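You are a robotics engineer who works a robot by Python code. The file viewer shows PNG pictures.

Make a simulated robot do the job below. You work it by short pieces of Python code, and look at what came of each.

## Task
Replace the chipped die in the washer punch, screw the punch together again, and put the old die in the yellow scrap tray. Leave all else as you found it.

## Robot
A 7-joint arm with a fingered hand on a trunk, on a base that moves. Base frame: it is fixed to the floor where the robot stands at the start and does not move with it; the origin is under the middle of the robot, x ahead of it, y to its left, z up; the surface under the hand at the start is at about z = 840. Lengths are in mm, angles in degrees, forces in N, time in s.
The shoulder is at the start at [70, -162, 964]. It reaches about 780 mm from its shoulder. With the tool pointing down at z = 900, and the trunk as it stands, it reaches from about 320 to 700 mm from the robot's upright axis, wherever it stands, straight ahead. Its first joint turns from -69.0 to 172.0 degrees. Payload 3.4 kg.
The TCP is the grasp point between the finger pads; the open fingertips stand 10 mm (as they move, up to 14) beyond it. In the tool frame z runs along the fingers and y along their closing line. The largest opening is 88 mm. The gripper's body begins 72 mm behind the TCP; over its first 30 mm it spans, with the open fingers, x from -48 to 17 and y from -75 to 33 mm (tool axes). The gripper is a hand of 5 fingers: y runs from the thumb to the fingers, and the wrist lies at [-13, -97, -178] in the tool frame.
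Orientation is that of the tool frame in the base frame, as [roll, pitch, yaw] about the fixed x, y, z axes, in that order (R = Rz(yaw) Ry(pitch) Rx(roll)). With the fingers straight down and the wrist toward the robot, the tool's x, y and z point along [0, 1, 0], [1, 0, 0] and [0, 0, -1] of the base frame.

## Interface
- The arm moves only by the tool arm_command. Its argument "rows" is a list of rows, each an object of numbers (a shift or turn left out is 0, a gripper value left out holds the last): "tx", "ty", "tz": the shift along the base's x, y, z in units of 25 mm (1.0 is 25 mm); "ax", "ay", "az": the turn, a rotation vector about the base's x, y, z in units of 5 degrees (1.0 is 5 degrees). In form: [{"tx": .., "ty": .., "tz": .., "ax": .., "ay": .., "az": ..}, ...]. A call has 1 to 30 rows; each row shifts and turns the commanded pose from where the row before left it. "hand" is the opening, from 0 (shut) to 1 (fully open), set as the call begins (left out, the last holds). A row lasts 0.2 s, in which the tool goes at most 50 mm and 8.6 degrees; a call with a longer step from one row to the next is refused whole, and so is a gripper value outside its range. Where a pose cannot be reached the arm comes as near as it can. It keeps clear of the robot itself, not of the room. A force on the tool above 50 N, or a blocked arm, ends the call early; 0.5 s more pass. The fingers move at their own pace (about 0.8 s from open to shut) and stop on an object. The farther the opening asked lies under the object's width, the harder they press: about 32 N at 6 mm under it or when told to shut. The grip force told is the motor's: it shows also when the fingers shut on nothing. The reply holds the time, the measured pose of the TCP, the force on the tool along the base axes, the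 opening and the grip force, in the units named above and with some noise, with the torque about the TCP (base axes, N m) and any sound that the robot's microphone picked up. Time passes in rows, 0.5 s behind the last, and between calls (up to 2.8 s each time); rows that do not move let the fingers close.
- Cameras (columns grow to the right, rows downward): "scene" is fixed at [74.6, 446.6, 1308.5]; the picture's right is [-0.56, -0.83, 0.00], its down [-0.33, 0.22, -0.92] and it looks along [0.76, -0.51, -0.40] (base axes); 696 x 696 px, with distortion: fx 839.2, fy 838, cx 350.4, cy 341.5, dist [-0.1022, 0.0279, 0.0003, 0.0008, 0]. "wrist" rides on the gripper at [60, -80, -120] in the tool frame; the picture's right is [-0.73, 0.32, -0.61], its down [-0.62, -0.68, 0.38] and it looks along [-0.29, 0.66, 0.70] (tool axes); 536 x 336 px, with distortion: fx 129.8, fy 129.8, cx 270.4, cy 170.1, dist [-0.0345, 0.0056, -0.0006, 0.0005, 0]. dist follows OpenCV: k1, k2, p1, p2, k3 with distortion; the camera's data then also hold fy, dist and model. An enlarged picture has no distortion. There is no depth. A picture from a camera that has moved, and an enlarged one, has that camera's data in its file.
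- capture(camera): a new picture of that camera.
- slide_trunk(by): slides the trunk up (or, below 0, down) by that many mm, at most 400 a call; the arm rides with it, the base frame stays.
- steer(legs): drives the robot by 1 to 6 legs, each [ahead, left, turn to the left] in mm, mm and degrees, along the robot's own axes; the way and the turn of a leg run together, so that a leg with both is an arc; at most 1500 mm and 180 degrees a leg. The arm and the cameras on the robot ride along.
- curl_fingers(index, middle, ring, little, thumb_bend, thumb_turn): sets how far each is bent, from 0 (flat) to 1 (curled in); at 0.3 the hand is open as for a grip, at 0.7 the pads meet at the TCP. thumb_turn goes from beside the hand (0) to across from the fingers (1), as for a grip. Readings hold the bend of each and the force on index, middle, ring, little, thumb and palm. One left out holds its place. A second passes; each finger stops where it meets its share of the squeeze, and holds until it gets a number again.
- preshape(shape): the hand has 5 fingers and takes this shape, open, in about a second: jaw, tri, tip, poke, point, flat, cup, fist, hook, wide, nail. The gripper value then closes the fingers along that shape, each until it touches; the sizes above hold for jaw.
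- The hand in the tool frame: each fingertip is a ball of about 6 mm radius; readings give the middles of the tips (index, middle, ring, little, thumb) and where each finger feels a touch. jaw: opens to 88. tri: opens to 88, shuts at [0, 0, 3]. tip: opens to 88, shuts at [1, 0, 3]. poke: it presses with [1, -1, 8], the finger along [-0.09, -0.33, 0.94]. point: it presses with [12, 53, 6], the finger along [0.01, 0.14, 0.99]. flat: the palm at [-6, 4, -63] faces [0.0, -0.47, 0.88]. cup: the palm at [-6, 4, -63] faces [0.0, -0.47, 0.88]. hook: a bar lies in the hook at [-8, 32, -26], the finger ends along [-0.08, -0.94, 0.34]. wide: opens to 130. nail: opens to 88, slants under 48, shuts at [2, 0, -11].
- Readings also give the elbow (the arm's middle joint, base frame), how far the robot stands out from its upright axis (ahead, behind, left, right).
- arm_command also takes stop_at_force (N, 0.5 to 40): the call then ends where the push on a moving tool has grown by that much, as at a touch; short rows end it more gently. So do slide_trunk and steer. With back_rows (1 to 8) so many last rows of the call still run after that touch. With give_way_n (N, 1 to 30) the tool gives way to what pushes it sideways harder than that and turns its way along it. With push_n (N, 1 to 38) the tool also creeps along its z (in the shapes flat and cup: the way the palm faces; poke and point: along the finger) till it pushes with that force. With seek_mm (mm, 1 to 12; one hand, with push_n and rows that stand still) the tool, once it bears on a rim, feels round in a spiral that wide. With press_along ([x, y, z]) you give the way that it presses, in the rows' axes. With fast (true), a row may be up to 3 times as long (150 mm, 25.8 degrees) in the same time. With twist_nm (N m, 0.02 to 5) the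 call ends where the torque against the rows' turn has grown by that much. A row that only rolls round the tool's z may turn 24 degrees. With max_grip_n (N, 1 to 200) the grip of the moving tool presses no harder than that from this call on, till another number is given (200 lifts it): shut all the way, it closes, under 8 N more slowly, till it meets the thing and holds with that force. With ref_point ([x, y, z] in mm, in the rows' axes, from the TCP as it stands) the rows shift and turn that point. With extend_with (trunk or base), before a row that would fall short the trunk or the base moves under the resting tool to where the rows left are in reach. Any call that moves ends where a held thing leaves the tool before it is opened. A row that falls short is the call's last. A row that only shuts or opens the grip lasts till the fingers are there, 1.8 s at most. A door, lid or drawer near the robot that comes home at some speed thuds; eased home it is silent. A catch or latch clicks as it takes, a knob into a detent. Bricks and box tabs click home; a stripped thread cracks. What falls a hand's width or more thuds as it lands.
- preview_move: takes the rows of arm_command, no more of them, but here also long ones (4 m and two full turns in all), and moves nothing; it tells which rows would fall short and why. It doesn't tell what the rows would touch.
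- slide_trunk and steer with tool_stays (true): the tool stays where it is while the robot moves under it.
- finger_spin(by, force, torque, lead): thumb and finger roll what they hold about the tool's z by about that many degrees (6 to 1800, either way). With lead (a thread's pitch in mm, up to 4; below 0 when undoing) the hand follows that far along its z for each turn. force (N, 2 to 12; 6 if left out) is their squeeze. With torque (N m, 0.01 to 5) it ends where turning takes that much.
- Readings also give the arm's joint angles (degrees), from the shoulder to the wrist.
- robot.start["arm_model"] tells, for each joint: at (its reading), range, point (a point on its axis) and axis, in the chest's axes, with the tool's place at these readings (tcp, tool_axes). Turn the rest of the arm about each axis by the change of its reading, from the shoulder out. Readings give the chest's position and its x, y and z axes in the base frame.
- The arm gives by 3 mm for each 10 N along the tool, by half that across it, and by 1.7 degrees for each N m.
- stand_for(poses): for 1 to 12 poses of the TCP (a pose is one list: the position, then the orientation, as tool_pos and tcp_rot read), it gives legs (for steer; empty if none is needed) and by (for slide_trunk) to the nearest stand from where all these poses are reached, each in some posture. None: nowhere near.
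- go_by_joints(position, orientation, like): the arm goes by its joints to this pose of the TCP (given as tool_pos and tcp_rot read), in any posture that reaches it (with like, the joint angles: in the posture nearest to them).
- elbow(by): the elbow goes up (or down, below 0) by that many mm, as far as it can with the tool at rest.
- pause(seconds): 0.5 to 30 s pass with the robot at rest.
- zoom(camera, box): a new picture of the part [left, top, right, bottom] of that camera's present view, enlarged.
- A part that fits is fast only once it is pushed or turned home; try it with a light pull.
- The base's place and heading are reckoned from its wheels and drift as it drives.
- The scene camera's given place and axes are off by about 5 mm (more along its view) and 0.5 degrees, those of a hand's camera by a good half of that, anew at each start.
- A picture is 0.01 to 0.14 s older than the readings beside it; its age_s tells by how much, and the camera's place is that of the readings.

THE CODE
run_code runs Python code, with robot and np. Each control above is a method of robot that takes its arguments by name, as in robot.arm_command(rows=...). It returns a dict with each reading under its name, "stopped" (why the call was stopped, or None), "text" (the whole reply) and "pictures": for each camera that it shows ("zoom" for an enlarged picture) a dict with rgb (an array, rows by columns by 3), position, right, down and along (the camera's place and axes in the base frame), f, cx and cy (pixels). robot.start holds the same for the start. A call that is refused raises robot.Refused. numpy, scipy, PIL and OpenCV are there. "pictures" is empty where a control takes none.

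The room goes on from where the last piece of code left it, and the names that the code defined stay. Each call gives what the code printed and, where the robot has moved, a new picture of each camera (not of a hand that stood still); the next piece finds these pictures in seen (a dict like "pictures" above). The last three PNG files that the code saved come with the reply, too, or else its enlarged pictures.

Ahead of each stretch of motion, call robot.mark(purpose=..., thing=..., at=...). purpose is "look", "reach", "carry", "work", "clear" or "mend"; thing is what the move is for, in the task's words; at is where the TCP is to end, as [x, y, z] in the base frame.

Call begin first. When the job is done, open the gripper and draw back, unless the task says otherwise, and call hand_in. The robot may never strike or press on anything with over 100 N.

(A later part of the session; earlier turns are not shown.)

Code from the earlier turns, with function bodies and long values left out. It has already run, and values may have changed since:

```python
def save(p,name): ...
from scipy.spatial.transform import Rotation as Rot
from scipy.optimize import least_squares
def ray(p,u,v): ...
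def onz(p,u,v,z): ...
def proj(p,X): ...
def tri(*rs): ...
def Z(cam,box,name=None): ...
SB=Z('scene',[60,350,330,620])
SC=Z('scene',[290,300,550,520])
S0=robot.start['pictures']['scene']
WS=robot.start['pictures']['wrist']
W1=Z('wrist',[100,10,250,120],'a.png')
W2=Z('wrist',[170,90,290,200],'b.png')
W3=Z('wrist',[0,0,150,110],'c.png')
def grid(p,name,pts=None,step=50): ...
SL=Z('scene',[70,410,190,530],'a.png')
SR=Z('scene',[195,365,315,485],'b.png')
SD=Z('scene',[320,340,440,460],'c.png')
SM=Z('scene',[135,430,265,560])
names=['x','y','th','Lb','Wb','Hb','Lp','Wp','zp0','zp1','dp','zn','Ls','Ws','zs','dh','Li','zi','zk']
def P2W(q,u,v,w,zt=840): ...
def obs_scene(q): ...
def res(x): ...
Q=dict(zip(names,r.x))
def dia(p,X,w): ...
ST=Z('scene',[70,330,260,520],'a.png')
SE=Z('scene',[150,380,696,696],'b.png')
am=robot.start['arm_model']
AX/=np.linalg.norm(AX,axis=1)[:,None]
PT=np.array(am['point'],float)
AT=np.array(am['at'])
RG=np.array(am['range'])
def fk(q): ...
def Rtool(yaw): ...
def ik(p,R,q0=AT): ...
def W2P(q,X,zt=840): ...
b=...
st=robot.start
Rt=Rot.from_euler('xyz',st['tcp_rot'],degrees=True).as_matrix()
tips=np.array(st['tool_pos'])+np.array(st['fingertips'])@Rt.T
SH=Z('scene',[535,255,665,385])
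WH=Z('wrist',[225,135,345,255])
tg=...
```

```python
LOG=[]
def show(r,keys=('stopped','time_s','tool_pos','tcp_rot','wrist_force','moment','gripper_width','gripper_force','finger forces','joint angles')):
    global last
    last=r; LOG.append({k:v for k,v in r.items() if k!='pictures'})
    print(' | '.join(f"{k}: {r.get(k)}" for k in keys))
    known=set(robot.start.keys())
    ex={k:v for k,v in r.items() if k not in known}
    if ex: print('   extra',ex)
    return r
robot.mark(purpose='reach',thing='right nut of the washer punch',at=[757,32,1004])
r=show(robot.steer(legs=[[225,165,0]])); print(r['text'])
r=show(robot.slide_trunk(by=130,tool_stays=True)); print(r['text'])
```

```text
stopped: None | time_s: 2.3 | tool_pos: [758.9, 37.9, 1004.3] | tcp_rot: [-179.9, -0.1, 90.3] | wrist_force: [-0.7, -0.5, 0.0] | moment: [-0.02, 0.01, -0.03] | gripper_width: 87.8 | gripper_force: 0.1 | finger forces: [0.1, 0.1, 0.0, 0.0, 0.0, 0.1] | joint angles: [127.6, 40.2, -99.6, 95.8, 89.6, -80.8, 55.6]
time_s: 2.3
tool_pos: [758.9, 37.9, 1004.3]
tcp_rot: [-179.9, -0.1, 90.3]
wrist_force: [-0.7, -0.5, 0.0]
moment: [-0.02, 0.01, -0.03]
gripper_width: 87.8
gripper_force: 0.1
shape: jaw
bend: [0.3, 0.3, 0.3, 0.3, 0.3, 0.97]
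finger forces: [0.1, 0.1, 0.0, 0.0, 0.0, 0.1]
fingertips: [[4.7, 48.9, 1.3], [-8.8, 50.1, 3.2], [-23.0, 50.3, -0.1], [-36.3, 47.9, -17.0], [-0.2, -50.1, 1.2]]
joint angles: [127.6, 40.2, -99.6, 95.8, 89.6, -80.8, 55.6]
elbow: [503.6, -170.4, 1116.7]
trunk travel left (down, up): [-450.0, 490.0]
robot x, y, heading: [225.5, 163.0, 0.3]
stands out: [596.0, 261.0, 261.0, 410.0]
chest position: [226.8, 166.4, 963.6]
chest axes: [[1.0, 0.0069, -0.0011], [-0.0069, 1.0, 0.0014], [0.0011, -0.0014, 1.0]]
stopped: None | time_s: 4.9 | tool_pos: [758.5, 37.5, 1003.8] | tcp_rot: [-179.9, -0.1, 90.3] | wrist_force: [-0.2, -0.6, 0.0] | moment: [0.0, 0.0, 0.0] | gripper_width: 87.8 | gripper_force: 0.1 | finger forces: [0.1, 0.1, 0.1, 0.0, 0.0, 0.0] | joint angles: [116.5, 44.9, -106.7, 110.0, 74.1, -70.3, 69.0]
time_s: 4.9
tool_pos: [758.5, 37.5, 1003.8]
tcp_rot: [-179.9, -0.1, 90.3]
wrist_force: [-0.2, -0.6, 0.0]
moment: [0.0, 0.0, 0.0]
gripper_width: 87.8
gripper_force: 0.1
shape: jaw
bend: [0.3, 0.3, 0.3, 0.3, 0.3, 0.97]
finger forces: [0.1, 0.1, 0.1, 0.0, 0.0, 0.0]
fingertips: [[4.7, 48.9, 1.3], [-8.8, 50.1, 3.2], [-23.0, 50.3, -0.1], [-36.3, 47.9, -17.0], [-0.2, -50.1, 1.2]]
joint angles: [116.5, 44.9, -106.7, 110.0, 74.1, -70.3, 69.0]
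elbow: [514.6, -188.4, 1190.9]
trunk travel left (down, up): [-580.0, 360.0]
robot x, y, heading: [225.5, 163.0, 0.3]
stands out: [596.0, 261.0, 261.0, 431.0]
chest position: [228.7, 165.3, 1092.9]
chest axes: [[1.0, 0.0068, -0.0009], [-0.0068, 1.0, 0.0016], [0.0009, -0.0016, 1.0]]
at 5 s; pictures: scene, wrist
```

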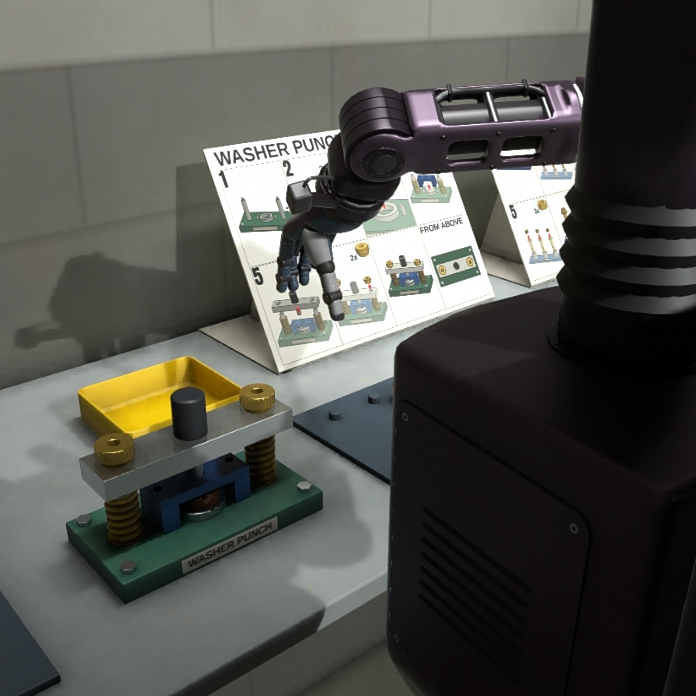

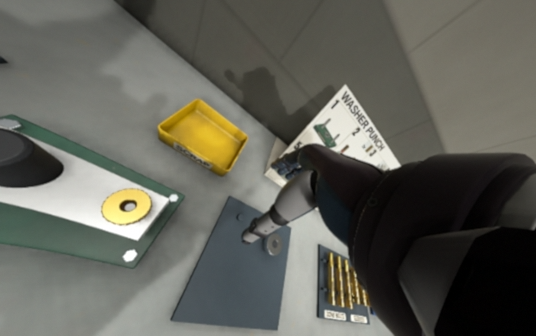

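```python
A1=Z('wrist',[85,175,200,275],'a.png'); A2=Z('wrist',[145,85,265,185],'b.png'); A3=Z('wrist',[160,190,310,336],'c.png')
stA=last
for p in (A1,A2,A3): print({a:b for a,b in p.items() if a!='rgb'},p['rgb'].shape)
```

```text
{'position': array([ 678.5,   97. , 1124.1]), 'right': array([ 0.33, -0.72,  0.61]), 'down': array([-0.68, -0.63, -0.38]), 'along': array([ 0.66, -0.28, -0.7 ]), 'f': 405.0, 'cx': 685.5, 'cy': -15.7, 'age_s': 0.021} (332, 536, 3)
{'position': array([ 678.5,   97. , 1124.1]), 'right': array([ 0.33, -0.72,  0.61]), 'down': array([-0.68, -0.63, -0.38]), 'along': array([ 0.66, -0.28, -0.7 ]), 'f': 414.7, 'cx': 485.1, 'cy': 282.5, 'age_s': 0.021} (332, 536, 3)
{'position': array([ 678.5,   97. , 1124.1]), 'right': array([ 0.33, -0.72,  0.61]), 'down': array([-0.68, -0.63, -0.38]), 'along': array([ 0.66, -0.28, -0.7 ]), 'f': 276.6, 'cx': 348.4, 'cy': -42.7, 'age_s': 0.021} (332, 536, 3)
at 5 s; pictures: a.png, b.png, c.png
```

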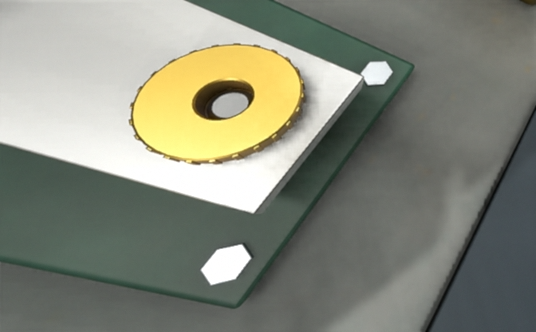

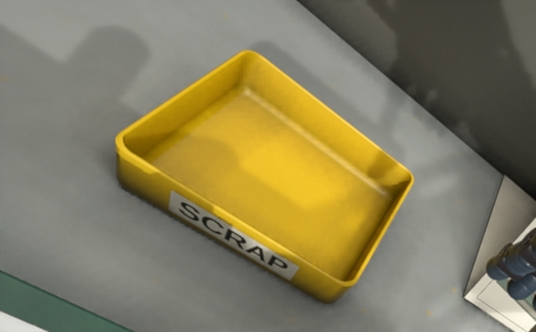

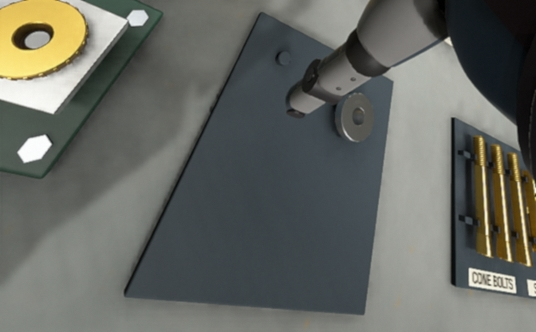

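```python
def Rof(r): return Rot.from_euler('xyz',r['tcp_rot'],degrees=True).as_matrix()
def tipsW(r): return np.array(r['tool_pos'])+np.array(r['fingertips'])@Rof(r).T
A4=Z('scene',[255,215,371,331]); grid(A4,'a.png',proj(A4,tipsW(last))); print(proj(A4,tipsW(last)))
A5=Z('wrist',[230,140,320,196]); grid(A5,'b.png',proj(A5,tipsW(last))); print(proj(A5,tipsW(last)))
A6=Z('wrist',[0,100,90,200],'c.png')
```

```text
[[151.75 467.23]
 [214.41 460.76]
 [281.42 428.03]
 [349.6  328.97]
 [482.15 633.59]]
[[274.4  151.46]
 [309.42 185.7 ]
 [357.68 215.23]
 [443.4  231.63]
 [112.78 580.39]]
at 5 s; pictures: a.png, b.png, c.png
```

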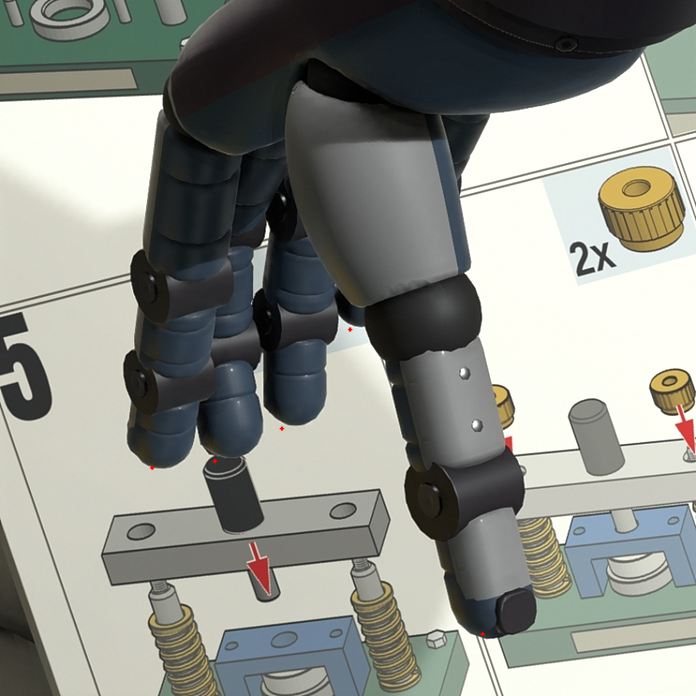

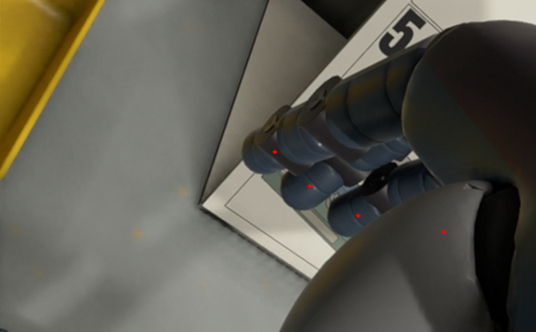

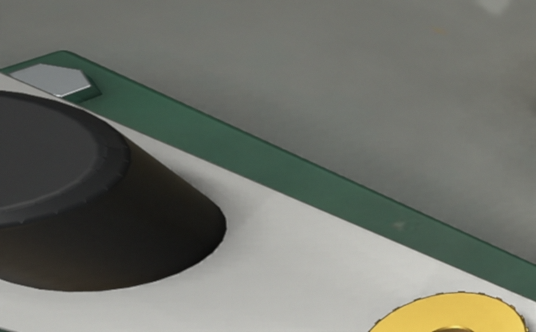

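```python
WC=np.array([60,-80,-120.])
def toolR_from_cam(p):
    Cw=np.stack([p['right'],p['down'],p['along']],1)
    return Cw@CT.T
CT=Rof(robot.start).T@np.stack([WS['right'],WS['down'],WS['along']],1)
CT2=Rof(stA).T@np.stack([A1['right'],A1['down'],A1['along']],1); print(CT,CT2)
CT=Rot.from_matrix([CT,CT2]).mean().as_matrix()
PAR={}
def addpar(n,v,s): PAR[n]=[float(v),float(v),s]   # value, prior, sigma
for n in names: addpar(n,Q[n],None)
addpar('zt',840,10)
for i in 'xyz':
    addpar('sc_t'+i,0,8); addpar('sc_r'+i,0,.7); addpar('wc_t'+i,0,3); addpar('wc_r'+i,0,.35)
addpar('o_x',0,8); addpar('o_y',0,8); addpar('o_a',0,.7)
addpar('bu',93,None); addpar('bv',43,None); addpar('bz',25,None)
def addview(v):
    for i in 'xyz':
        if f'{v}_t{i}' not in PAR: addpar(f'{v}_t{i}',0,.3); addpar(f'{v}_r{i}',0,.06)
def g3(q,pre): return np.array([q.get(pre+i,0.) for i in 'xyz'])
def pre2post(q,X):
    return Rot.from_euler('z',q['o_a'],degrees=True).apply(X-np.array([690,200,0]))+[690+q['o_x'],200+q['o_y'],0]
def cor(p,q=None,view=None):
    q=q or QQ
    o=dict(p); C=np.stack([p['right'],p['down'],p['along']],1); pos=np.array(p['position'],float)
    if abs(pos[0]-74.6)<.2 and abs(pos[1]-446.6)<.2:
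        C=Rot.from_rotvec(np.radians(g3(q,'sc_r'))).as_matrix()@C; pos=pos+g3(q,'sc_t')
    else:
        R=C@CT.T
        pos=pos+R@g3(q,'wc_t'); C=R@Rot.from_rotvec(np.radians(g3(q,'wc_r'))).as_matrix()@CT
        if view:
            pos=pos+g3(q,view+'_t'); C=Rot.from_rotvec(np.radians(g3(q,view+'_r'))).as_matrix()@C
        if view=='v0':
            pos=pre2post(q,pos); C=Rot.from_euler('z',q['o_a'],degrees=True).as_matrix()@C
    o['position']=pos; o['right'],o['down'],o['along']=C.T
    return o
OBS=[]  # (pic, view, fn(q)->X, uv, sigma_px)
def M(expr): 
    c=compile(expr,'m','eval'); return lambda q:P2W(q,*eval(c,{},q),zt=q['zt'])
def FP(n,X0=None):
    if n+'_x' not in PAR:
        for i,v in zip('xyz',X0): addpar(n+'_'+i,v,None)
    return lambda q:g3(q,n+'_')
def ob(p,view,fn,uv,s=1.5):
    if view: addview(view)
    OBS.append((p,view,M(fn) if isinstance(fn,str) else fn,np.array(uv,float),s))
for p,e,uv,s in [(SB,'-Lb,-Wb,Hb',(165,598),2),(SB,'-Lb,-Wb,0',(170,651),2),(SB,'Lb,-Wb,Hb',(678,358),2),(SB,'Lb,-Wb,0',(677,403),2),(SB,'-Lb,Wb,Hb',(18,441),2),(SB,'-Lb,Wb,0',(24,487),2),
 (SL,'-Lp,-Wp,zp1',(199,413),1.5),(SL,'-Lp,-Wp,zp0',(213,530),1.5),(SL,'-Lp,Wp,zp1',(56,283),1.5),(SL,'-Lp,Wp,zp0',(73,396),1.5),(SR,'Lp,-Wp,zp1',(565,253),1.5),(SR,'Lp,-Wp,zp0',(567,357),1.5),
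 (SL,'-dp,0,zn',(259,189),1.5),(SR,'dp,0,zn',(362,149),1.5),
 (SM,'-Ls,-Ws,zs',(141,390),2),(SM,'-Ls,-Ws,Hb',(160,560),2),(SM,'Ls,-Ws,zs',(610,186),2),(SM,'Ls,-Ws,Hb',(618,356),2),(SM,'-dh,0,zs',(125,314),1.5),(SM,'dh,0,zs',(506,156),1.5),
 (SM,'-Li,-Ws,zi',(237,400),2),(SM,'-Li,-Ws,Hb',(246,522),2),(SM,'Li,-Ws,zi',(532,268),2),(SM,'Li,-Ws,Hb',(540,388),2),(SB,'0,0,zk',(337,115),2),
 (SB,'bu,-bv,bz',(631,341),1.2),(SB,'-bu,-bv,bz',(181,550),1.2),(SL,'-bu,bv,bz',(81,625),2)]: ob(p,None,e,uv,s)
for p,e,uv,s in [(A1,'Lp,-Wp,zp1',(254,213),1),(A1,'Lp,Wp,zp1',(364,76),1),(A1,'dp,0,zn',(223.5,99),1),(A1,'bu,-bv,bz',(226,264),1),(A1,'bu,bv,bz',(377,73),1),(A1,'Lb,Wb,Hb',(415,65),1.5),(A1,'Lb,-Wb,Hb',(238,308),1.5),(A6,'-bu,bv,bz',(52,80),3),(A6,'-Lb,Wb,Hb',(66,49),3)]: ob(p,'vA',e,uv,s)
for p,e,uv,s in [(W1,'dp,0,zn',(244,85),1),(W1,'Lp,-Wp,zp1',(254,155),1),(W1,'Lp,-Wp,zp0',(252,184),1.5),(W1,'Lp,Wp,zp1',(304,139),1.5),(W1,'bu,-bv,bz',(226,260),1),(W1,'bu,bv,bz',(303,221),1),(W1,'Lb,-Wb,0',(233,305),1.5),(W1,'Lb,Wb,Hb',(325,233),1.5),(W3,'-bu,-bv,bz',(108,25),2),(W3,'-Lb,-Wb,Hb',(46,12),2)]: ob(p,'v0',e,uv,s)
die=FP('die',[764,-104,872])
ob(SD,None,die,(528,254),1.5); ob(W2,'v0',die,(351,149),1); ob(A3,'vA',die,(358,116),1)
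pg=FP('peg1',[785,-10,855]); ob(SD,None,pg,(86,413),2); ob(W2,'v0',pg,(275,82),1.5); ob(A3,'vA',pg,(284,58),1)
m1=FP('mFL',[612,9,846]); ob(SC,None,m1,(329,571),1.5); ob(W2,'v0',m1,(126,169),1.5); ob(A3,'vA',m1,(124,296),1)
m2=FP('mFR',[636,-188,846]); ob(SC,None,m2,(665,394),1.5); ob(W2,'v0',m2,(351,299),1.5); ob(A3,'vA',m2,(365,315),1)
m3=FP('mBR',[837,-165,846]); ob(SD,None,m3,(539,165),2); ob(W2,'v0',m3,(398,163),1.5); ob(A3,'vA',m3,(394,81),1)
def TIP(r,i,view):
    X=tipsW(r)[i]
    def f(q):
        Y=X+g3(q,view+'_t')
        return pre2post(q,Y) if view=='v0' else Y
    return f
for i,uv in [(0,(161,436)),(1,(230,427)),(2,(296,394)),(4,(484,602))]: ob(A4,None,TIP(stA,i,'vA'),uv,5)
for i,uv in [(0,(89,360)),(1,(145,349)),(2,(200,316)),(4,(546,543))]: ob(SH,None,TIP(robot.start,i,'v0'),uv,5)
for i,uv in [(0,(264,152)),(1,(303,187)),(2,(350,215))]: ob(A5,'vA',TIP(stA,i,'vA'),uv,3.5)
EXTRA=[]
def solve(verbose=True):
    global QQ,SG
    ks=list(PAR); x=np.array([PAR[k][0] for k in ks])
    def f(x):
        q=dict(zip(ks,x)); out=[]; cache={}
        for p,v,fn,uv,s in OBS:
            if (id(p),v) not in cache: cache[(id(p),v)]=cor(p,q,v)
            out.append((proj(cache[(id(p),v)],fn(q))[0]-uv)/s)
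        out.append([(q[k]-PAR[k][1])/PAR[k][2] for k in ks if PAR[k][2]])
        for e in EXTRA: out.append(np.atleast_1d(e(q)))
        return np.concatenate(out)
    r=least_squares(f,x,loss='soft_l1',f_scale=1.5)
    QQ={k:float(v) for k,v in zip(ks,r.x)}
    for k in ks: PAR[k][0]=QQ[k]
    SG=dict(zip(ks,np.sqrt(np.diag(np.linalg.pinv(r.jac.T@r.jac)))))
    if verbose:
        print('cost',r.cost,len(r.fun)); print({k:(round(QQ[k],2),round(float(SG[k]),2)) for k in ks if k[0]!='v'})
        print([(i,r.fun[2*i:2*i+2].round(1).tolist()) for i in range(len(OBS)) if np.abs(r.fun[2*i:2*i+2]).max()>2])
solve()
PW=lambda u,v,w:P2W(QQ,u,v,w,zt=QQ['zt'])
print(PW(QQ['dp'],0,QQ['zn']),PW(-QQ['dp'],0,QQ['zn']))
```

```text
[[-0.73 -0.62 -0.29]
 [ 0.32 -0.68  0.66]
 [-0.61  0.39  0.69]] [[-0.73 -0.63 -0.29]
 [ 0.32 -0.68  0.66]
 [-0.61  0.38  0.7 ]]
cost 26.95061347256282 174
{'x': (677.29, 1.59), 'y': (208.5, 1.49), 'th': (7.74, 0.29), 'Lb': (104.19, 0.78), 'Wb': (54.26, 0.47), 'Hb': (20.76, 0.65), 'Lp': (94.58, 0.7), 'Wp': (22.72, 0.21), 'zp0': (78.9, 0.85), 'zp1': (98.3, 0.96), 'dp': (71.93, 0.55), 'zn': (115.52, 1.06), 'Ls': (45.58, 0.38), 'Ws': (19.69, 0.3), 'zs': (55.48, 0.74), 'dh': (37.44, 0.34), 'Li': (29.17, 0.29), 'zi': (45.51, 0.77), 'zk': (134.84, 1.4), 'zt': (841.56, 1.75), 'sc_tx': (-4.12, 5.18), 'sc_rx': (-0.09, 0.08), 'wc_tx': (-0.8, 1.1), 'wc_rx': (-0.03, 0.11), 'sc_ty': (-2.86, 4.65), 'sc_ry': (0.47, 0.13), 'wc_ty': (-1.88, 1.49), 'wc_ry': (-0.12, 0.09), 'sc_tz': (0.36, 2.77), 'sc_rz': (0.58, 0.28), 'wc_tz': (-3.02, 1.14), 'wc_rz': (-0.2, 0.27), 'o_x': (-1.75, 1.98), 'o_y': (0.16, 1.65), 'o_a': (0.4, 0.18), 'bu': (91.73, 0.68), 'bv': (42.09, 0.36), 'bz': (25.68, 0.65), 'die_x': (757.49, 1.71), 'die_y': (-96.8, 1.62), 'die_z': (870.47, 1.59), 'peg1_x': (769.61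, 1.61), 'peg1_y': (0.67, 1.17), 'peg1_z': (857.37, 1.71), 'mFL_x': (602.92, 1.68), 'mFL_y': (16.46, 1.38), 'mFL_z': (847.11, 1.69), 'mFR_x': (629.75, 1.96), 'mFR_y': (-179.61, 2.28), 'mFR_z': (847.84, 1.82), 'mBR_x': (826.33, 2.44), 'mBR_y': (-153.13, 2.37), 'mBR_z': (847.81, 2.09)}
[(2, [-0.3, -2.2]), (14, [0.0, -2.2])]
[686.98 137.23 957.08] [667.61 279.77 957.08]
at 5 s; pictures: none, as the robot has not moved
```

```python
YAW=97.7
CMD={'p':np.array(last['tool_pos'],float),'R':Rof(last)}
def path_rows(p0,R0,wps,step=35.,dstep=7.,ease=True):
    """wps: list of (pos,R or None); smooth blended path, eased"""
    P=[np.array(p0,float)]+[np.array(w[0],float) for w in wps]; Rs=[R0]
    for w in wps: Rs.append(Rs[-1] if w[1] is None else w[1])
    seg=[max(np.linalg.norm(P[i+1]-P[i])/step,np.degrees(Rot.from_matrix(Rs[i+1]@Rs[i].T).magnitude())/dstep,1e-6) for i in range(len(wps))]
    cum=np.r_[0,np.cumsum(seg)]; T=cum[-1]
    n=max(1,int(np.ceil(T*(1.25 if ease else 1)-1e-6)))
    if ease and n>=2:
        n+=1; w=np.minimum(1,np.minimum(np.arange(n)+.8,n-np.arange(n)-.5)/1.8); s=np.r_[0,np.cumsum(w)]/w.sum()*T
    else: s=np.linspace(0,T,n+1)
    def at(t):
        i=min(np.searchsorted(cum,t,side='right')-1,len(seg)-1); a=(t-cum[i])/seg[i]
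        return P[i]+a*(P[i+1]-P[i]), Rot.from_rotvec(a*Rot.from_matrix(Rs[i+1]@Rs[i].T).as_rotvec()).as_matrix()@Rs[i]
    rows=[]; pp,Rp=P[0],Rs[0]
    for t in s[1:]:
        p,R=at(t); d=(p-pp)/25; a=np.degrees(Rot.from_matrix(R@Rp.T).as_rotvec())/5
        rows.append(dict(tx=float(d[0]),ty=float(d[1]),tz=float(d[2]),ax=float(a[0]),ay=float(a[1]),az=float(a[2]))); pp,Rp=p,R
    return rows,P[-1],Rs[-1]
def sync():
    CMD['p']=np.array(last['tool_pos'],float); CMD['R']=Rof(last)
def go(wps,step=35.,dstep=7.,ease=True,tail=0,preview=False,**kw):
    rows,p,R=path_rows(CMD['p'],CMD['R'],wps,step,dstep,ease)
    rows+=[{'tx':0.}]*tail
    if preview: print(robot.preview_move(rows=rows)['text']); return
    r=show(robot.arm_command(rows=rows,**kw))
    if r['stopped']: sync(); print(r['text'])
    else: CMD['p'],CMD['R']=p,R
    print('   err',np.array(r['tool_pos'])-p, np.degrees(Rot.from_matrix(Rof(r)@R.T).as_rotvec()),'rows',len(rows))
    return r
RT=Rtool(YAW)
nR=PW(QQ['dp'],0,QQ['zn'])
robot.mark(purpose='reach',thing='right nut of the washer punch',at=[float(nR[0]),float(nR[1]),952.])
r=show(robot.preshape(shape='tip')); print(r['text'])
go([(nR+[0,0,25],RT)],preview=True)
```

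```text
stopped: None | time_s: 5.8 | tool_pos: [758.4, 37.5, 1004.3] | tcp_rot: [-179.9, -0.1, 90.3] | wrist_force: [0.8, -0.4, -0.6] | moment: [-0.02, 0.0, -0.02] | gripper_width: 85.7 | gripper_force: 0.0 | finger forces: [0.0, 0.1, 0.0, 0.1, 0.1, 0.0] | joint angles: [116.6, 44.9, -106.7, 110.0, 74.1, -70.4, 68.9]
time_s: 5.8
tool_pos: [758.4, 37.5, 1004.3]
tcp_rot: [-179.9, -0.1, 90.3]
wrist_force: [0.8, -0.4, -0.6]
moment: [-0.02, 0.0, -0.02]
gripper_width: 85.7
gripper_force: 0.0
shape: tip
bend: [0.31, 0.9, 0.92, 0.91, 0.33, 0.97]
finger forces: [0.0, 0.1, 0.0, 0.1, 0.1, 0.0]
fingertips: [[-0.1, 47.2, 2.1], [-8.1, -2.9, -36.3], [-20.5, -4.9, -42.2], [-30.1, -6.7, -45.6], [-0.2, -50.1, 1.2]]
joint angles: [116.6, 44.9, -106.7, 110.0, 74.1, -70.4, 68.9]
elbow: [514.6, -188.4, 1190.9]
trunk travel left (down, up): [-580.0, 360.0]
robot x, y, heading: [225.6, 163.0, 0.3]
stands out: [587.0, 261.0, 261.0, 431.0]
chest position: [228.6, 165.3, 1093.0]
chest axes: [[1.0, 0.0068, -0.0008], [-0.0068, 1.0, 0.0016], [0.0008, -0.0016, 1.0]]
every row is in reach
fingertips at the last pose, as now bent (base frame): [[734.0, 145.0, 981.0], [684.0, 130.0, 1019.0], [684.0, 117.0, 1025.0], [682.0, 107.0, 1029.0], [637.0, 132.0, 982.0]]
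at 6 s; pictures: scene, wrist
```

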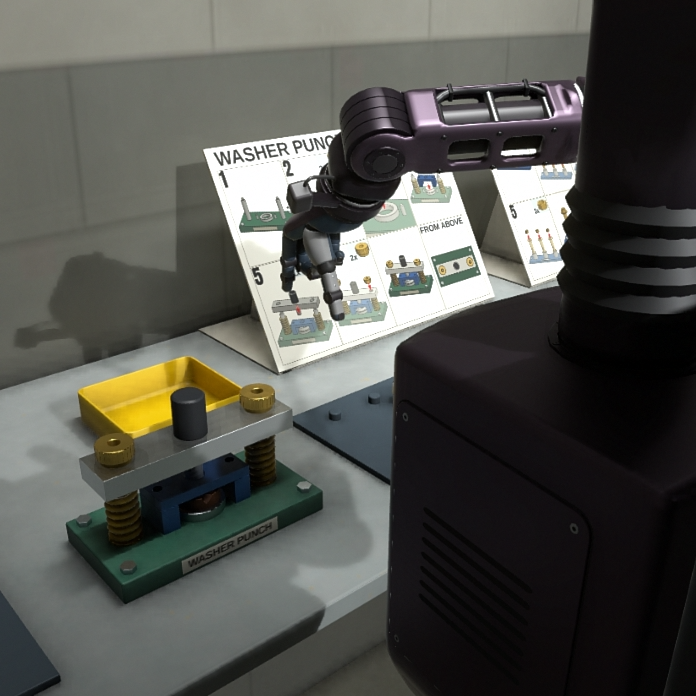

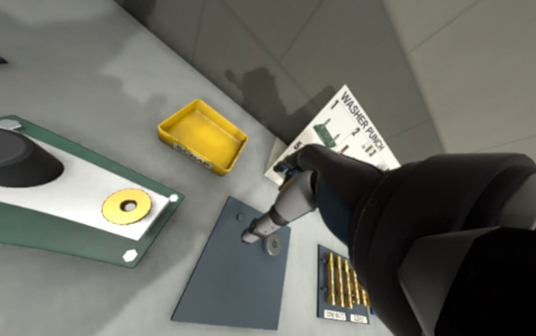

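```python
r=go([(nR+[0,0,22],RT)],hand=0.56); print(r['fingertips']); stB=r
def Zat(cam,X,half,name=None,marks=None,view=None):
    p0=robot.capture(camera=cam)['pictures'][cam]
    u,v=proj(cor(p0),X)[0]; H,W=p0['rgb'].shape[:2]
    hx=half; hy=half*H/W
    u=min(max(u,hx),W-hx); v=min(max(v,hy),H-hy)
    p=Z(cam,[int(round(u-hx)),int(round(v-hy)),int(round(u+hx)),int(round(v+hy))])
    if name:
        m=None if marks is None else proj(cor(p,view=view),marks)
        grid(p,name,m)
        if m is not None: print(name,m.round(1).tolist())
    return p
def mk(): 
    q=QQ; return [PW(q['dp'],0,q['zn']),PW(q['Lp'],-q['Wp'],q['zp1']),PW(q['Lp'],q['Wp'],q['zp1']),PW(q['bu'],-q['bv'],q['bz']),PW(0,0,q['zk'])]
B1=Zat('scene',nR+[0,0,12],58,'a.png',np.vstack([tipsW(r)[[0,4]],mk()]))
B2=Zat('wrist',nR+[0,0,5],70,'b.png',np.vstack([tipsW(r)[[0,4]],mk()]))
B3=Zat('wrist',PW(-20,0,110),90,'c.png',np.vstack([mk(),[PW(-QQ['dp'],0,QQ['zn']),PW(-QQ['Lp'],-QQ['Wp'],QQ['zp1']),PW(-QQ['Lp'],QQ['Wp'],QQ['zp1']),PW(-QQ['bu'],-QQ['bv'],QQ['bz'])]]))
```

```text
stopped: None | time_s: 8.0 | tool_pos: [686.0, 138.1, 980.3] | tcp_rot: [179.9, 0.0, 97.6] | wrist_force: [-0.5, 0.1, -0.5] | moment: [0.01, 0.0, -0.01] | gripper_width: 47.9 | gripper_force: 0.2 | finger forces: [0.0, 0.0, 0.0, 0.0, 0.0, 0.0] | joint angles: [121.1, 32.1, -111.5, 124.1, 71.0, -68.5, 90.1]
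   extra {"joints allow a turn about the tool's z of": [100.0, -130.0]}
   err [-0.98  0.87  1.22] [ 0.01 -0.1  -0.1 ] rows 6
[[-0.3, 30.5, 3.0], [-6.8, -2.6, -38.5], [-21.4, -6.0, -47.4], [-31.5, -6.7, -52.7], [-0.1, -30.8, 3.4]]
a.png [[230.4, 236.4], [463.7, 374.8], [349.5, 417.6], [559.8, 524.6], [387.2, 421.9], [630.8, 982.5], [-68.1, 446.7]]
b.png [[321.7, 88.4], [252.2, 240.1], [262.6, 167.4], [259.8, 263.1], [302.3, 162.4], [152.3, 316.2], [110.2, 13.6]]
c.png [[453.1, 286.7], [451.1, 359.2], [483.2, 283.0], [369.7, 399.4], [337.8, 170.2], [153.4, 64.9], [24.9, 77.2], [152.6, 29.1], [28.1, 204.5]]
at 8 s; pictures: scene, wrist, a.png, b.png, c.png
```

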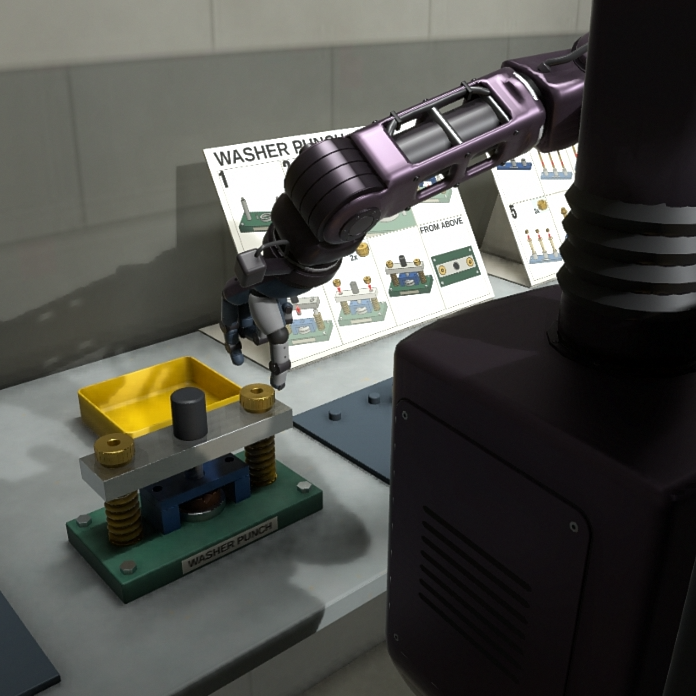

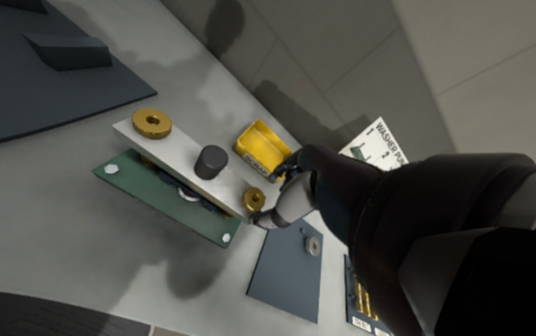

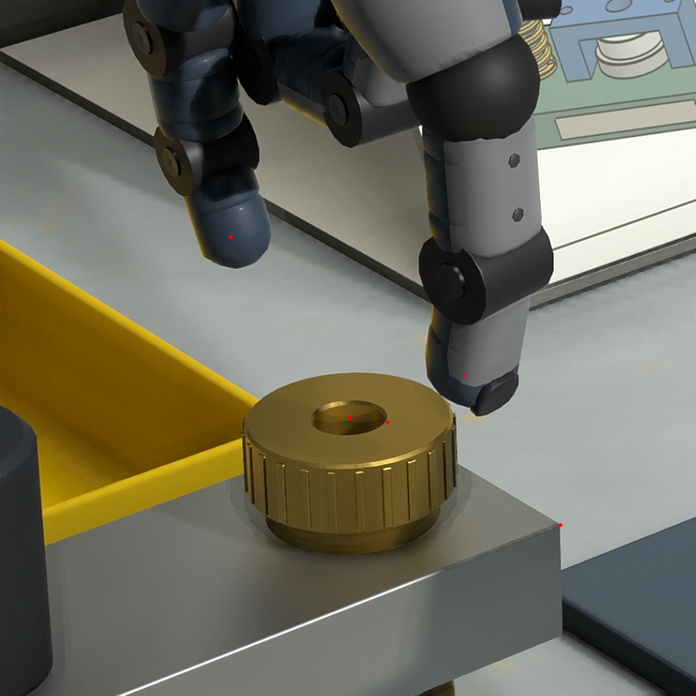

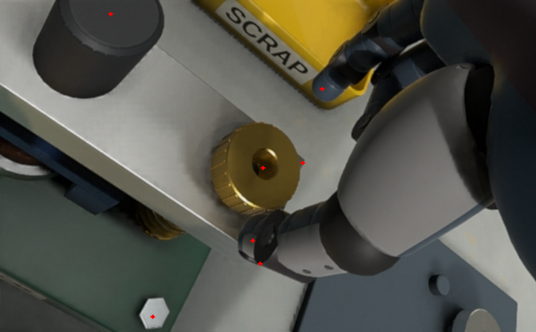

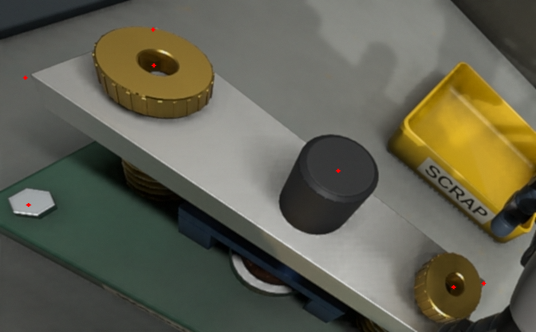

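```python
ob(B1,None,TIP(stB,0,'vB'),(235,233),4); ob(B1,None,TIP(stB,4,'vB'),(464,370),4)
ob(B2,'vB',TIP(stB,0,'vB'),(324,87),2)
for p,e,uv,s in [(B2,'dp,0,zn',(265,163),.8),(B2,'bu,-bv,bz',(154,312),1),(B3,'-dp,0,zn',(158,62),1),(B3,'-Lp,-Wp,zp1',(32,74),1.2),(B3,'-bu,-bv,bz',(33,202),1),(B3,'0,0,zk',(341,166),1.2),(B3,'dp,0,zn',(456.5,283),.8)]: ob(p,'vB',e,uv,s)
solve()
nR=PW(QQ['dp'],0,QQ['zn']); nL=PW(-QQ['dp'],0,QQ['zn']); print(nR,nL)
r=robot.capture(camera='scene'); print(r.keys())
```

```text
cost 35.68980778099353 200
{'x': (678.01, 1.24), 'y': (208.98, 0.75), 'th': (7.45, 0.19), 'Lb': (104.0, 0.47), 'Wb': (54.11, 0.33), 'Hb': (20.76, 0.64), 'Lp': (94.37, 0.38), 'Wp': (22.66, 0.15), 'zp0': (78.81, 0.7), 'zp1': (98.18, 0.74), 'dp': (71.8, 0.3), 'zn': (115.46, 0.78), 'Ls': (45.49, 0.26), 'Ws': (19.66, 0.28), 'zs': (55.44, 0.66), 'dh': (37.36, 0.25), 'Li': (29.1, 0.23), 'zi': (45.48, 0.72), 'zk': (134.99, 1.03), 'zt': (841.84, 1.26), 'sc_tx': (-1.27, 3.02), 'sc_rx': (-0.06, 0.08), 'wc_tx': (-0.1, 0.79), 'wc_rx': (-0.08, 0.11), 'sc_ty': (-0.44, 2.65), 'sc_ry': (0.49, 0.12), 'wc_ty': (-2.43, 1.2), 'wc_ry': (-0.11, 0.08), 'sc_tz': (0.24, 2.05), 'sc_rz': (0.34, 0.19), 'wc_tz': (-2.58, 0.85), 'wc_rz': (0.05, 0.19), 'o_x': (-1.51, 1.24), 'o_y': (1.36, 1.24), 'o_a': (0.31, 0.16), 'bu': (91.53, 0.39), 'bv': (42.0, 0.24), 'bz': (25.61, 0.63), 'die_x': (756.8, 1.57), 'die_y': (-96.17, 1.35), 'die_z': (870.52, 1.27), 'peg1_x': (769.28, 1.51), 'peg1_y': (1.13, 1.05), 'peg1_z': (857.52, 1.34), 'mFL_x': (602.98, 1.21), 'mFL_y': (17.67, 1.01), 'mFL_z': (847.28, 1.25), 'mFR_x': (628.87, 1.46), 'mFR_y': (-178.21, 1.7), 'mFR_z': (847.89, 1.39), 'mBR_x': (825.45, 2.32), 'mBR_y': (-152.83, 2.06), 'mBR_z': (847.76, 1.79)}
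[(2, [-0.3, -2.2]), (14, [-0.0, -2.2])]
[687.32 137.79 957.31] [668.71 280.17 957.31]
dict_keys(['stopped', 'text', 'taken', 'pictures'])
at 8 s; pictures: none, as the robot has not moved
```

```python
YAW=90+QQ['th']; RT=Rtool(YAW)
sync()
r=go([(nR+[0,0,-3.5],RT)],step=15)
robot.mark(purpose='work',thing='right nut of the washer punch',at=[float(nR[0]),float(nR[1]),958.])
r=show(robot.finger_spin(by=-540,force=8,lead=-2.0)); print(r['text'])
C1=Zat('scene',nR+[0,0,12],58,'a.png',[nR])
C2=Zat('wrist',nR,45,'b.png',[nR])
```

```text
stopped: None | time_s: 9.2 | tool_pos: [689.0, 139.2, 953.3] | tcp_rot: [179.9, 0.0, 97.6] | wrist_force: [0.6, 0.0, 0.2] | moment: [-0.02, -0.01, -0.03] | gripper_width: 47.9 | gripper_force: 0.1 | finger forces: [0.0, 0.0, 0.1, 0.1, 0.0, 0.0] | joint angles: [117.5, 31.6, -113.1, 124.9, 65.8, -68.1, 93.0]
   extra {"joints allow a turn about the tool's z of": [100.0, -140.0]}
   err [ 1.68  1.41 -0.51] [ 0.01 -0.1   0.15] rows 4
stopped: None | time_s: 58.4 | tool_pos: [687.9, 139.1, 956.6] | tcp_rot: [179.5, 0.3, 97.6] | wrist_force: [0.3, 0.6, 1.2] | moment: [-0.02, -0.04, 0.06] | gripper_width: 32.6 | gripper_force: 0.1 | finger forces: [0.0, 0.0, 0.0, 0.0, 0.1, 0.0] | joint angles: [129.8, 26.3, -125.8, 124.8, 69.4, -56.7, 97.4]
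   extra {'mean force': [-0.03, 0.11, 0.09], 'fingers rolled': -540.0, 'strokes': 5}
time_s: 58.4
tool_pos: [687.9, 139.1, 956.6]
tcp_rot: [179.5, 0.3, 97.6]
wrist_force: [0.3, 0.6, 1.2]
mean force: [-0.03, 0.11, 0.09]
moment: [-0.02, -0.04, 0.06]
gripper_width: 32.6
gripper_force: 0.1
shape: tip
bend: [0.52, 0.93, 0.95, 0.96, 0.55, 1.0]
finger forces: [0.0, 0.0, 0.0, 0.0, 0.1, 0.0]
fingertips: [[-0.3, 23.7, 4.0], [-7.2, -3.4, -40.2], [-21.4, -6.0, -47.4], [-30.4, -6.7, -51.4], [0.7, -23.4, 2.8]]
joint angles: [129.8, 26.3, -125.8, 124.8, 69.4, -56.7, 97.4]
elbow: [525.4, -110.3, 1258.4]
trunk travel left (down, up): [-573.0, 367.0]
robot x, y, heading: [225.6, 163.0, 0.3]
stands out: [503.0, 261.0, 261.0, 350.0]
chest position: [226.2, 166.1, 1086.6]
chest axes: [[1.0, 0.0068, -0.0007], [-0.0068, 1.0, 0.0012], [0.0007, -0.0012, 1.0]]
fingers rolled: -540.0
strokes: 5
a.png [[349.5, 417.1]]
b.png [[269.0, 162.8]]
at 58 s; pictures: scene, wrist, a.png, b.png
```

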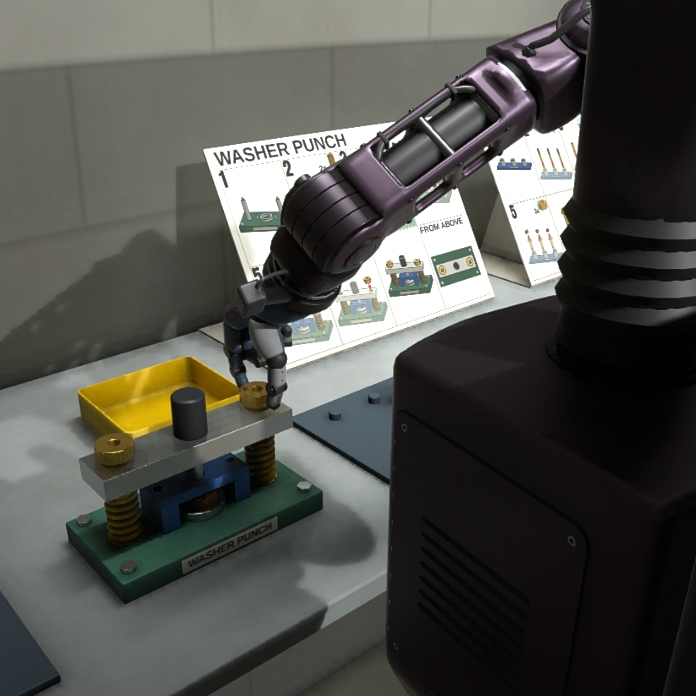

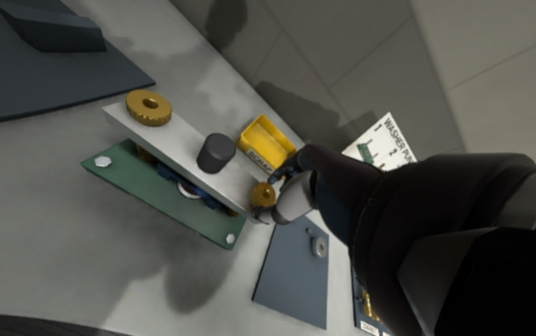

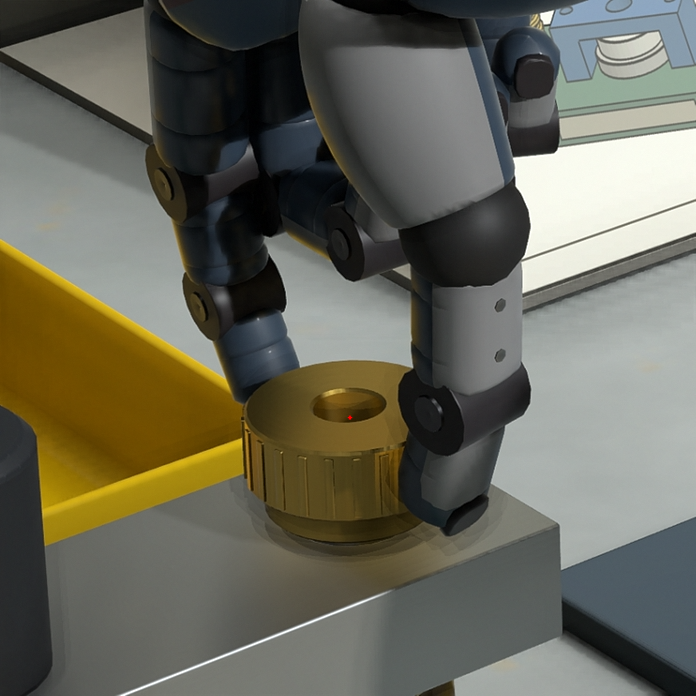

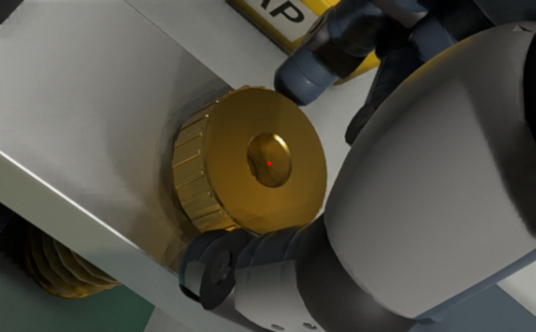

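```python
robot.mark(purpose='work',thing='right nut of the washer punch',at=[float(nR[0]),float(nR[1]),962.])
r=show(robot.finger_spin(by=-1800,force=8,lead=-1.5)); print(r['text'])
C1=Zat('scene',nR+[0,0,12],58,'a.png',[nR])
C2=Zat('wrist',nR,45,'b.png',[nR])
```

```text
stopped: None | time_s: 120.5 | tool_pos: [687.2, 139.0, 960.8] | tcp_rot: [178.8, 0.4, 118.0] | wrist_force: [-0.2, -0.1, 0.3] | moment: [0.0, -0.02, 0.01] | gripper_width: 31.3 | gripper_force: 0.0 | finger forces: [0.2, 0.0, 0.0, 0.0, 0.1, 0.0] | joint angles: [123.7, 35.7, -119.6, 124.2, 69.7, -49.7, 70.8]
   extra {'mean force': [-0.51, -0.05, -0.58], 'fingers rolled': -380.0, 'strokes': 6}
time_s: 120.5
tool_pos: [687.2, 139.0, 960.8]
tcp_rot: [178.8, 0.4, 118.0]
wrist_force: [-0.2, -0.1, 0.3]
mean force: [-0.51, -0.05, -0.58]
moment: [0.0, -0.02, 0.01]
gripper_width: 31.3
gripper_force: 0.0
shape: tip
bend: [0.57, 1.0, 1.0, 1.0, 0.56, 1.0]
finger forces: [0.2, 0.0, 0.0, 0.0, 0.1, 0.0]
fingertips: [[0.4, 20.0, 3.1], [-7.1, -2.2, -49.3], [-21.1, -4.5, -53.6], [-30.8, -5.0, -58.8], [0.1, -23.5, 3.3]]
joint angles: [123.7, 35.7, -119.6, 124.2, 69.7, -49.7, 70.8]
elbow: [526.9, -156.7, 1223.2]
trunk travel left (down, up): [-573.0, 367.0]
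robot x, y, heading: [225.6, 163.0, 0.3]
stands out: [503.0, 261.0, 261.0, 395.0]
chest position: [226.2, 166.0, 1086.6]
chest axes: [[1.0, 0.0068, -0.0008], [-0.0068, 1.0, 0.0013], [0.0008, -0.0013, 1.0]]
fingers rolled: -380.0
strokes: 6
a.png [[349.5, 417.1]]
b.png [[268.6, 164.0]]
at 121 s; pictures: scene, wrist, a.png, b.png
```

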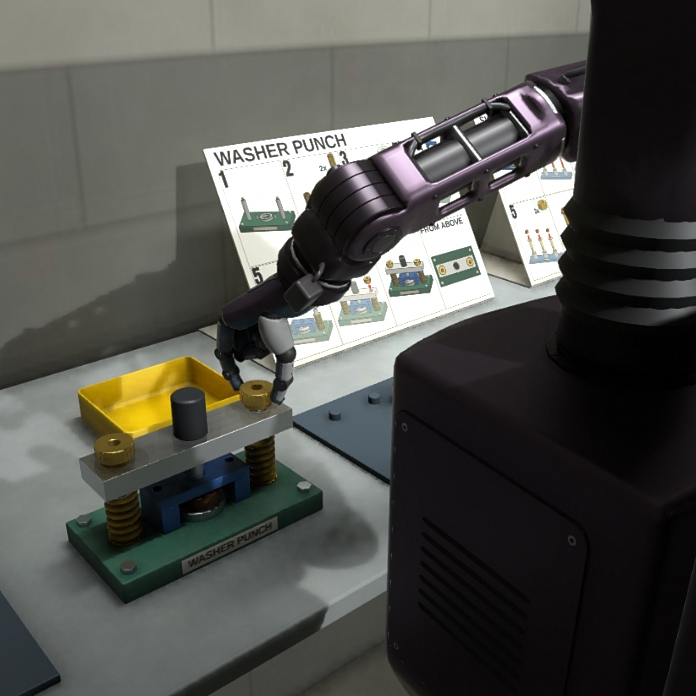

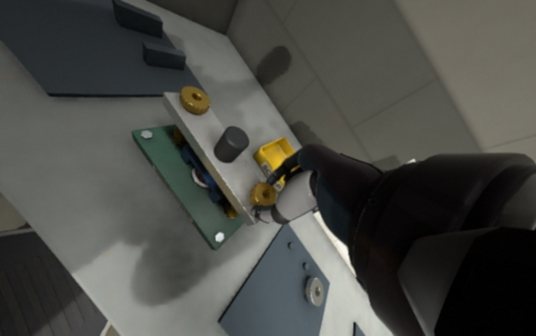

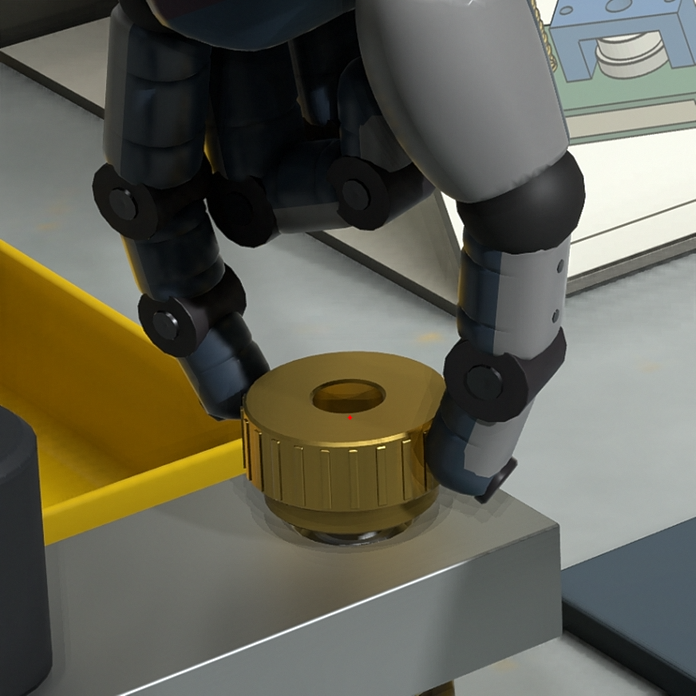

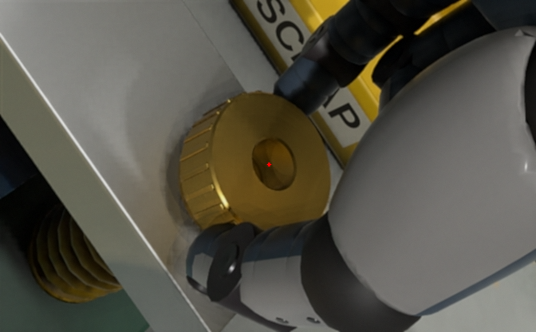

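```python
import datetime; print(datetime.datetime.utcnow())
sync()
r=go([(nR+[0,0,3.7-3.5],Rtool(118))],step=15,hand=0.43)
r=show(robot.finger_spin(by=-1080,force=8,lead=-1.5)); print(r['text'])
C1=Zat('scene',nR+[0,0,12],58,'a.png',[nR])
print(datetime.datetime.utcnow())
```

```text
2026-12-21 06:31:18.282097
stopped: None | time_s: 121.2 | tool_pos: [687.6, 136.9, 957.4] | tcp_rot: [180.0, 0.0, 118.1] | wrist_force: [-0.5, 0.4, -0.3] | moment: [-0.02, -0.03, 0.0] | gripper_width: 35.4 | gripper_force: 0.2 | finger forces: [0.0, 0.0, 0.0, 0.0, 0.0, 0.1] | joint angles: [123.3, 35.7, -119.8, 123.4, 71.3, -49.3, 69.3]
   extra {"joints allow a turn about the tool's z of": [120.0, -110.0]}
   err [ 0.28 -0.89 -0.11] [0.  0.  0.1] rows 1
stopped: it has come off its thread and is still held | time_s: 181.1 | tool_pos: [687.3, 137.9, 967.4] | tcp_rot: [179.0, 0.7, -151.8] | wrist_force: [0.5, 0.1, -0.4] | moment: [0.01, -0.03, 0.03] | gripper_width: 25.3 | gripper_force: 8.2 | finger forces: [7.5, 0.1, 0.0, 0.0, 7.6, 0.0] | joint angles: [101.9, 33.1, -97.5, 87.6, 134.7, -73.6, -69.7]
   extra {'touch': [[0.0, 14.8, 3.4], None, None, None, [-0.1, -15.7, 1.7]], 'fingers rolled': -810.0, 'strokes': 6}
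time_s: 181.1
tool_pos: [687.3, 137.9, 967.4]
tcp_rot: [179.0, 0.7, -151.8]
wrist_force: [0.5, 0.1, -0.4]
moment: [0.01, -0.03, 0.03]
gripper_width: 25.3
gripper_force: 8.2
shape: tip
bend: [0.58, 1.0, 1.0, 1.0, 0.57, 1.0]
finger forces: [7.5, 0.1, 0.0, 0.0, 7.6, 0.0]
fingertips: [[0.1, 18.0, 4.1], [-6.8, -1.5, -50.3], [-21.3, -4.4, -54.4], [-31.6, -4.8, -59.5], [0.2, -20.0, 1.8]]
touch: [[0.0, 14.8, 3.4], -, -, -, [-0.1, -15.7, 1.7]]
joint angles: [101.9, 33.1, -97.5, 87.6, 134.7, -73.6, -69.7]
elbow: [566.3, -136.5, 1141.5]
trunk travel left (down, up): [-575.0, 365.0]
robot x, y, heading: [225.6, 163.0, 0.3]
stands out: [575.0, 261.0, 261.0, 376.0]
chest position: [226.8, 164.1, 1089.4]
chest axes: [[1.0, 0.0068, -0.0011], [-0.0068, 1.0, 0.0014], [0.0012, -0.0014, 1.0]]
fingers rolled: -810.0
strokes: 6
stopped: it has come off its thread and is still held
a.png [[349.5, 417.1]]
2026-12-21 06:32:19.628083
at 181 s; pictures: scene, wrist, a.png
```

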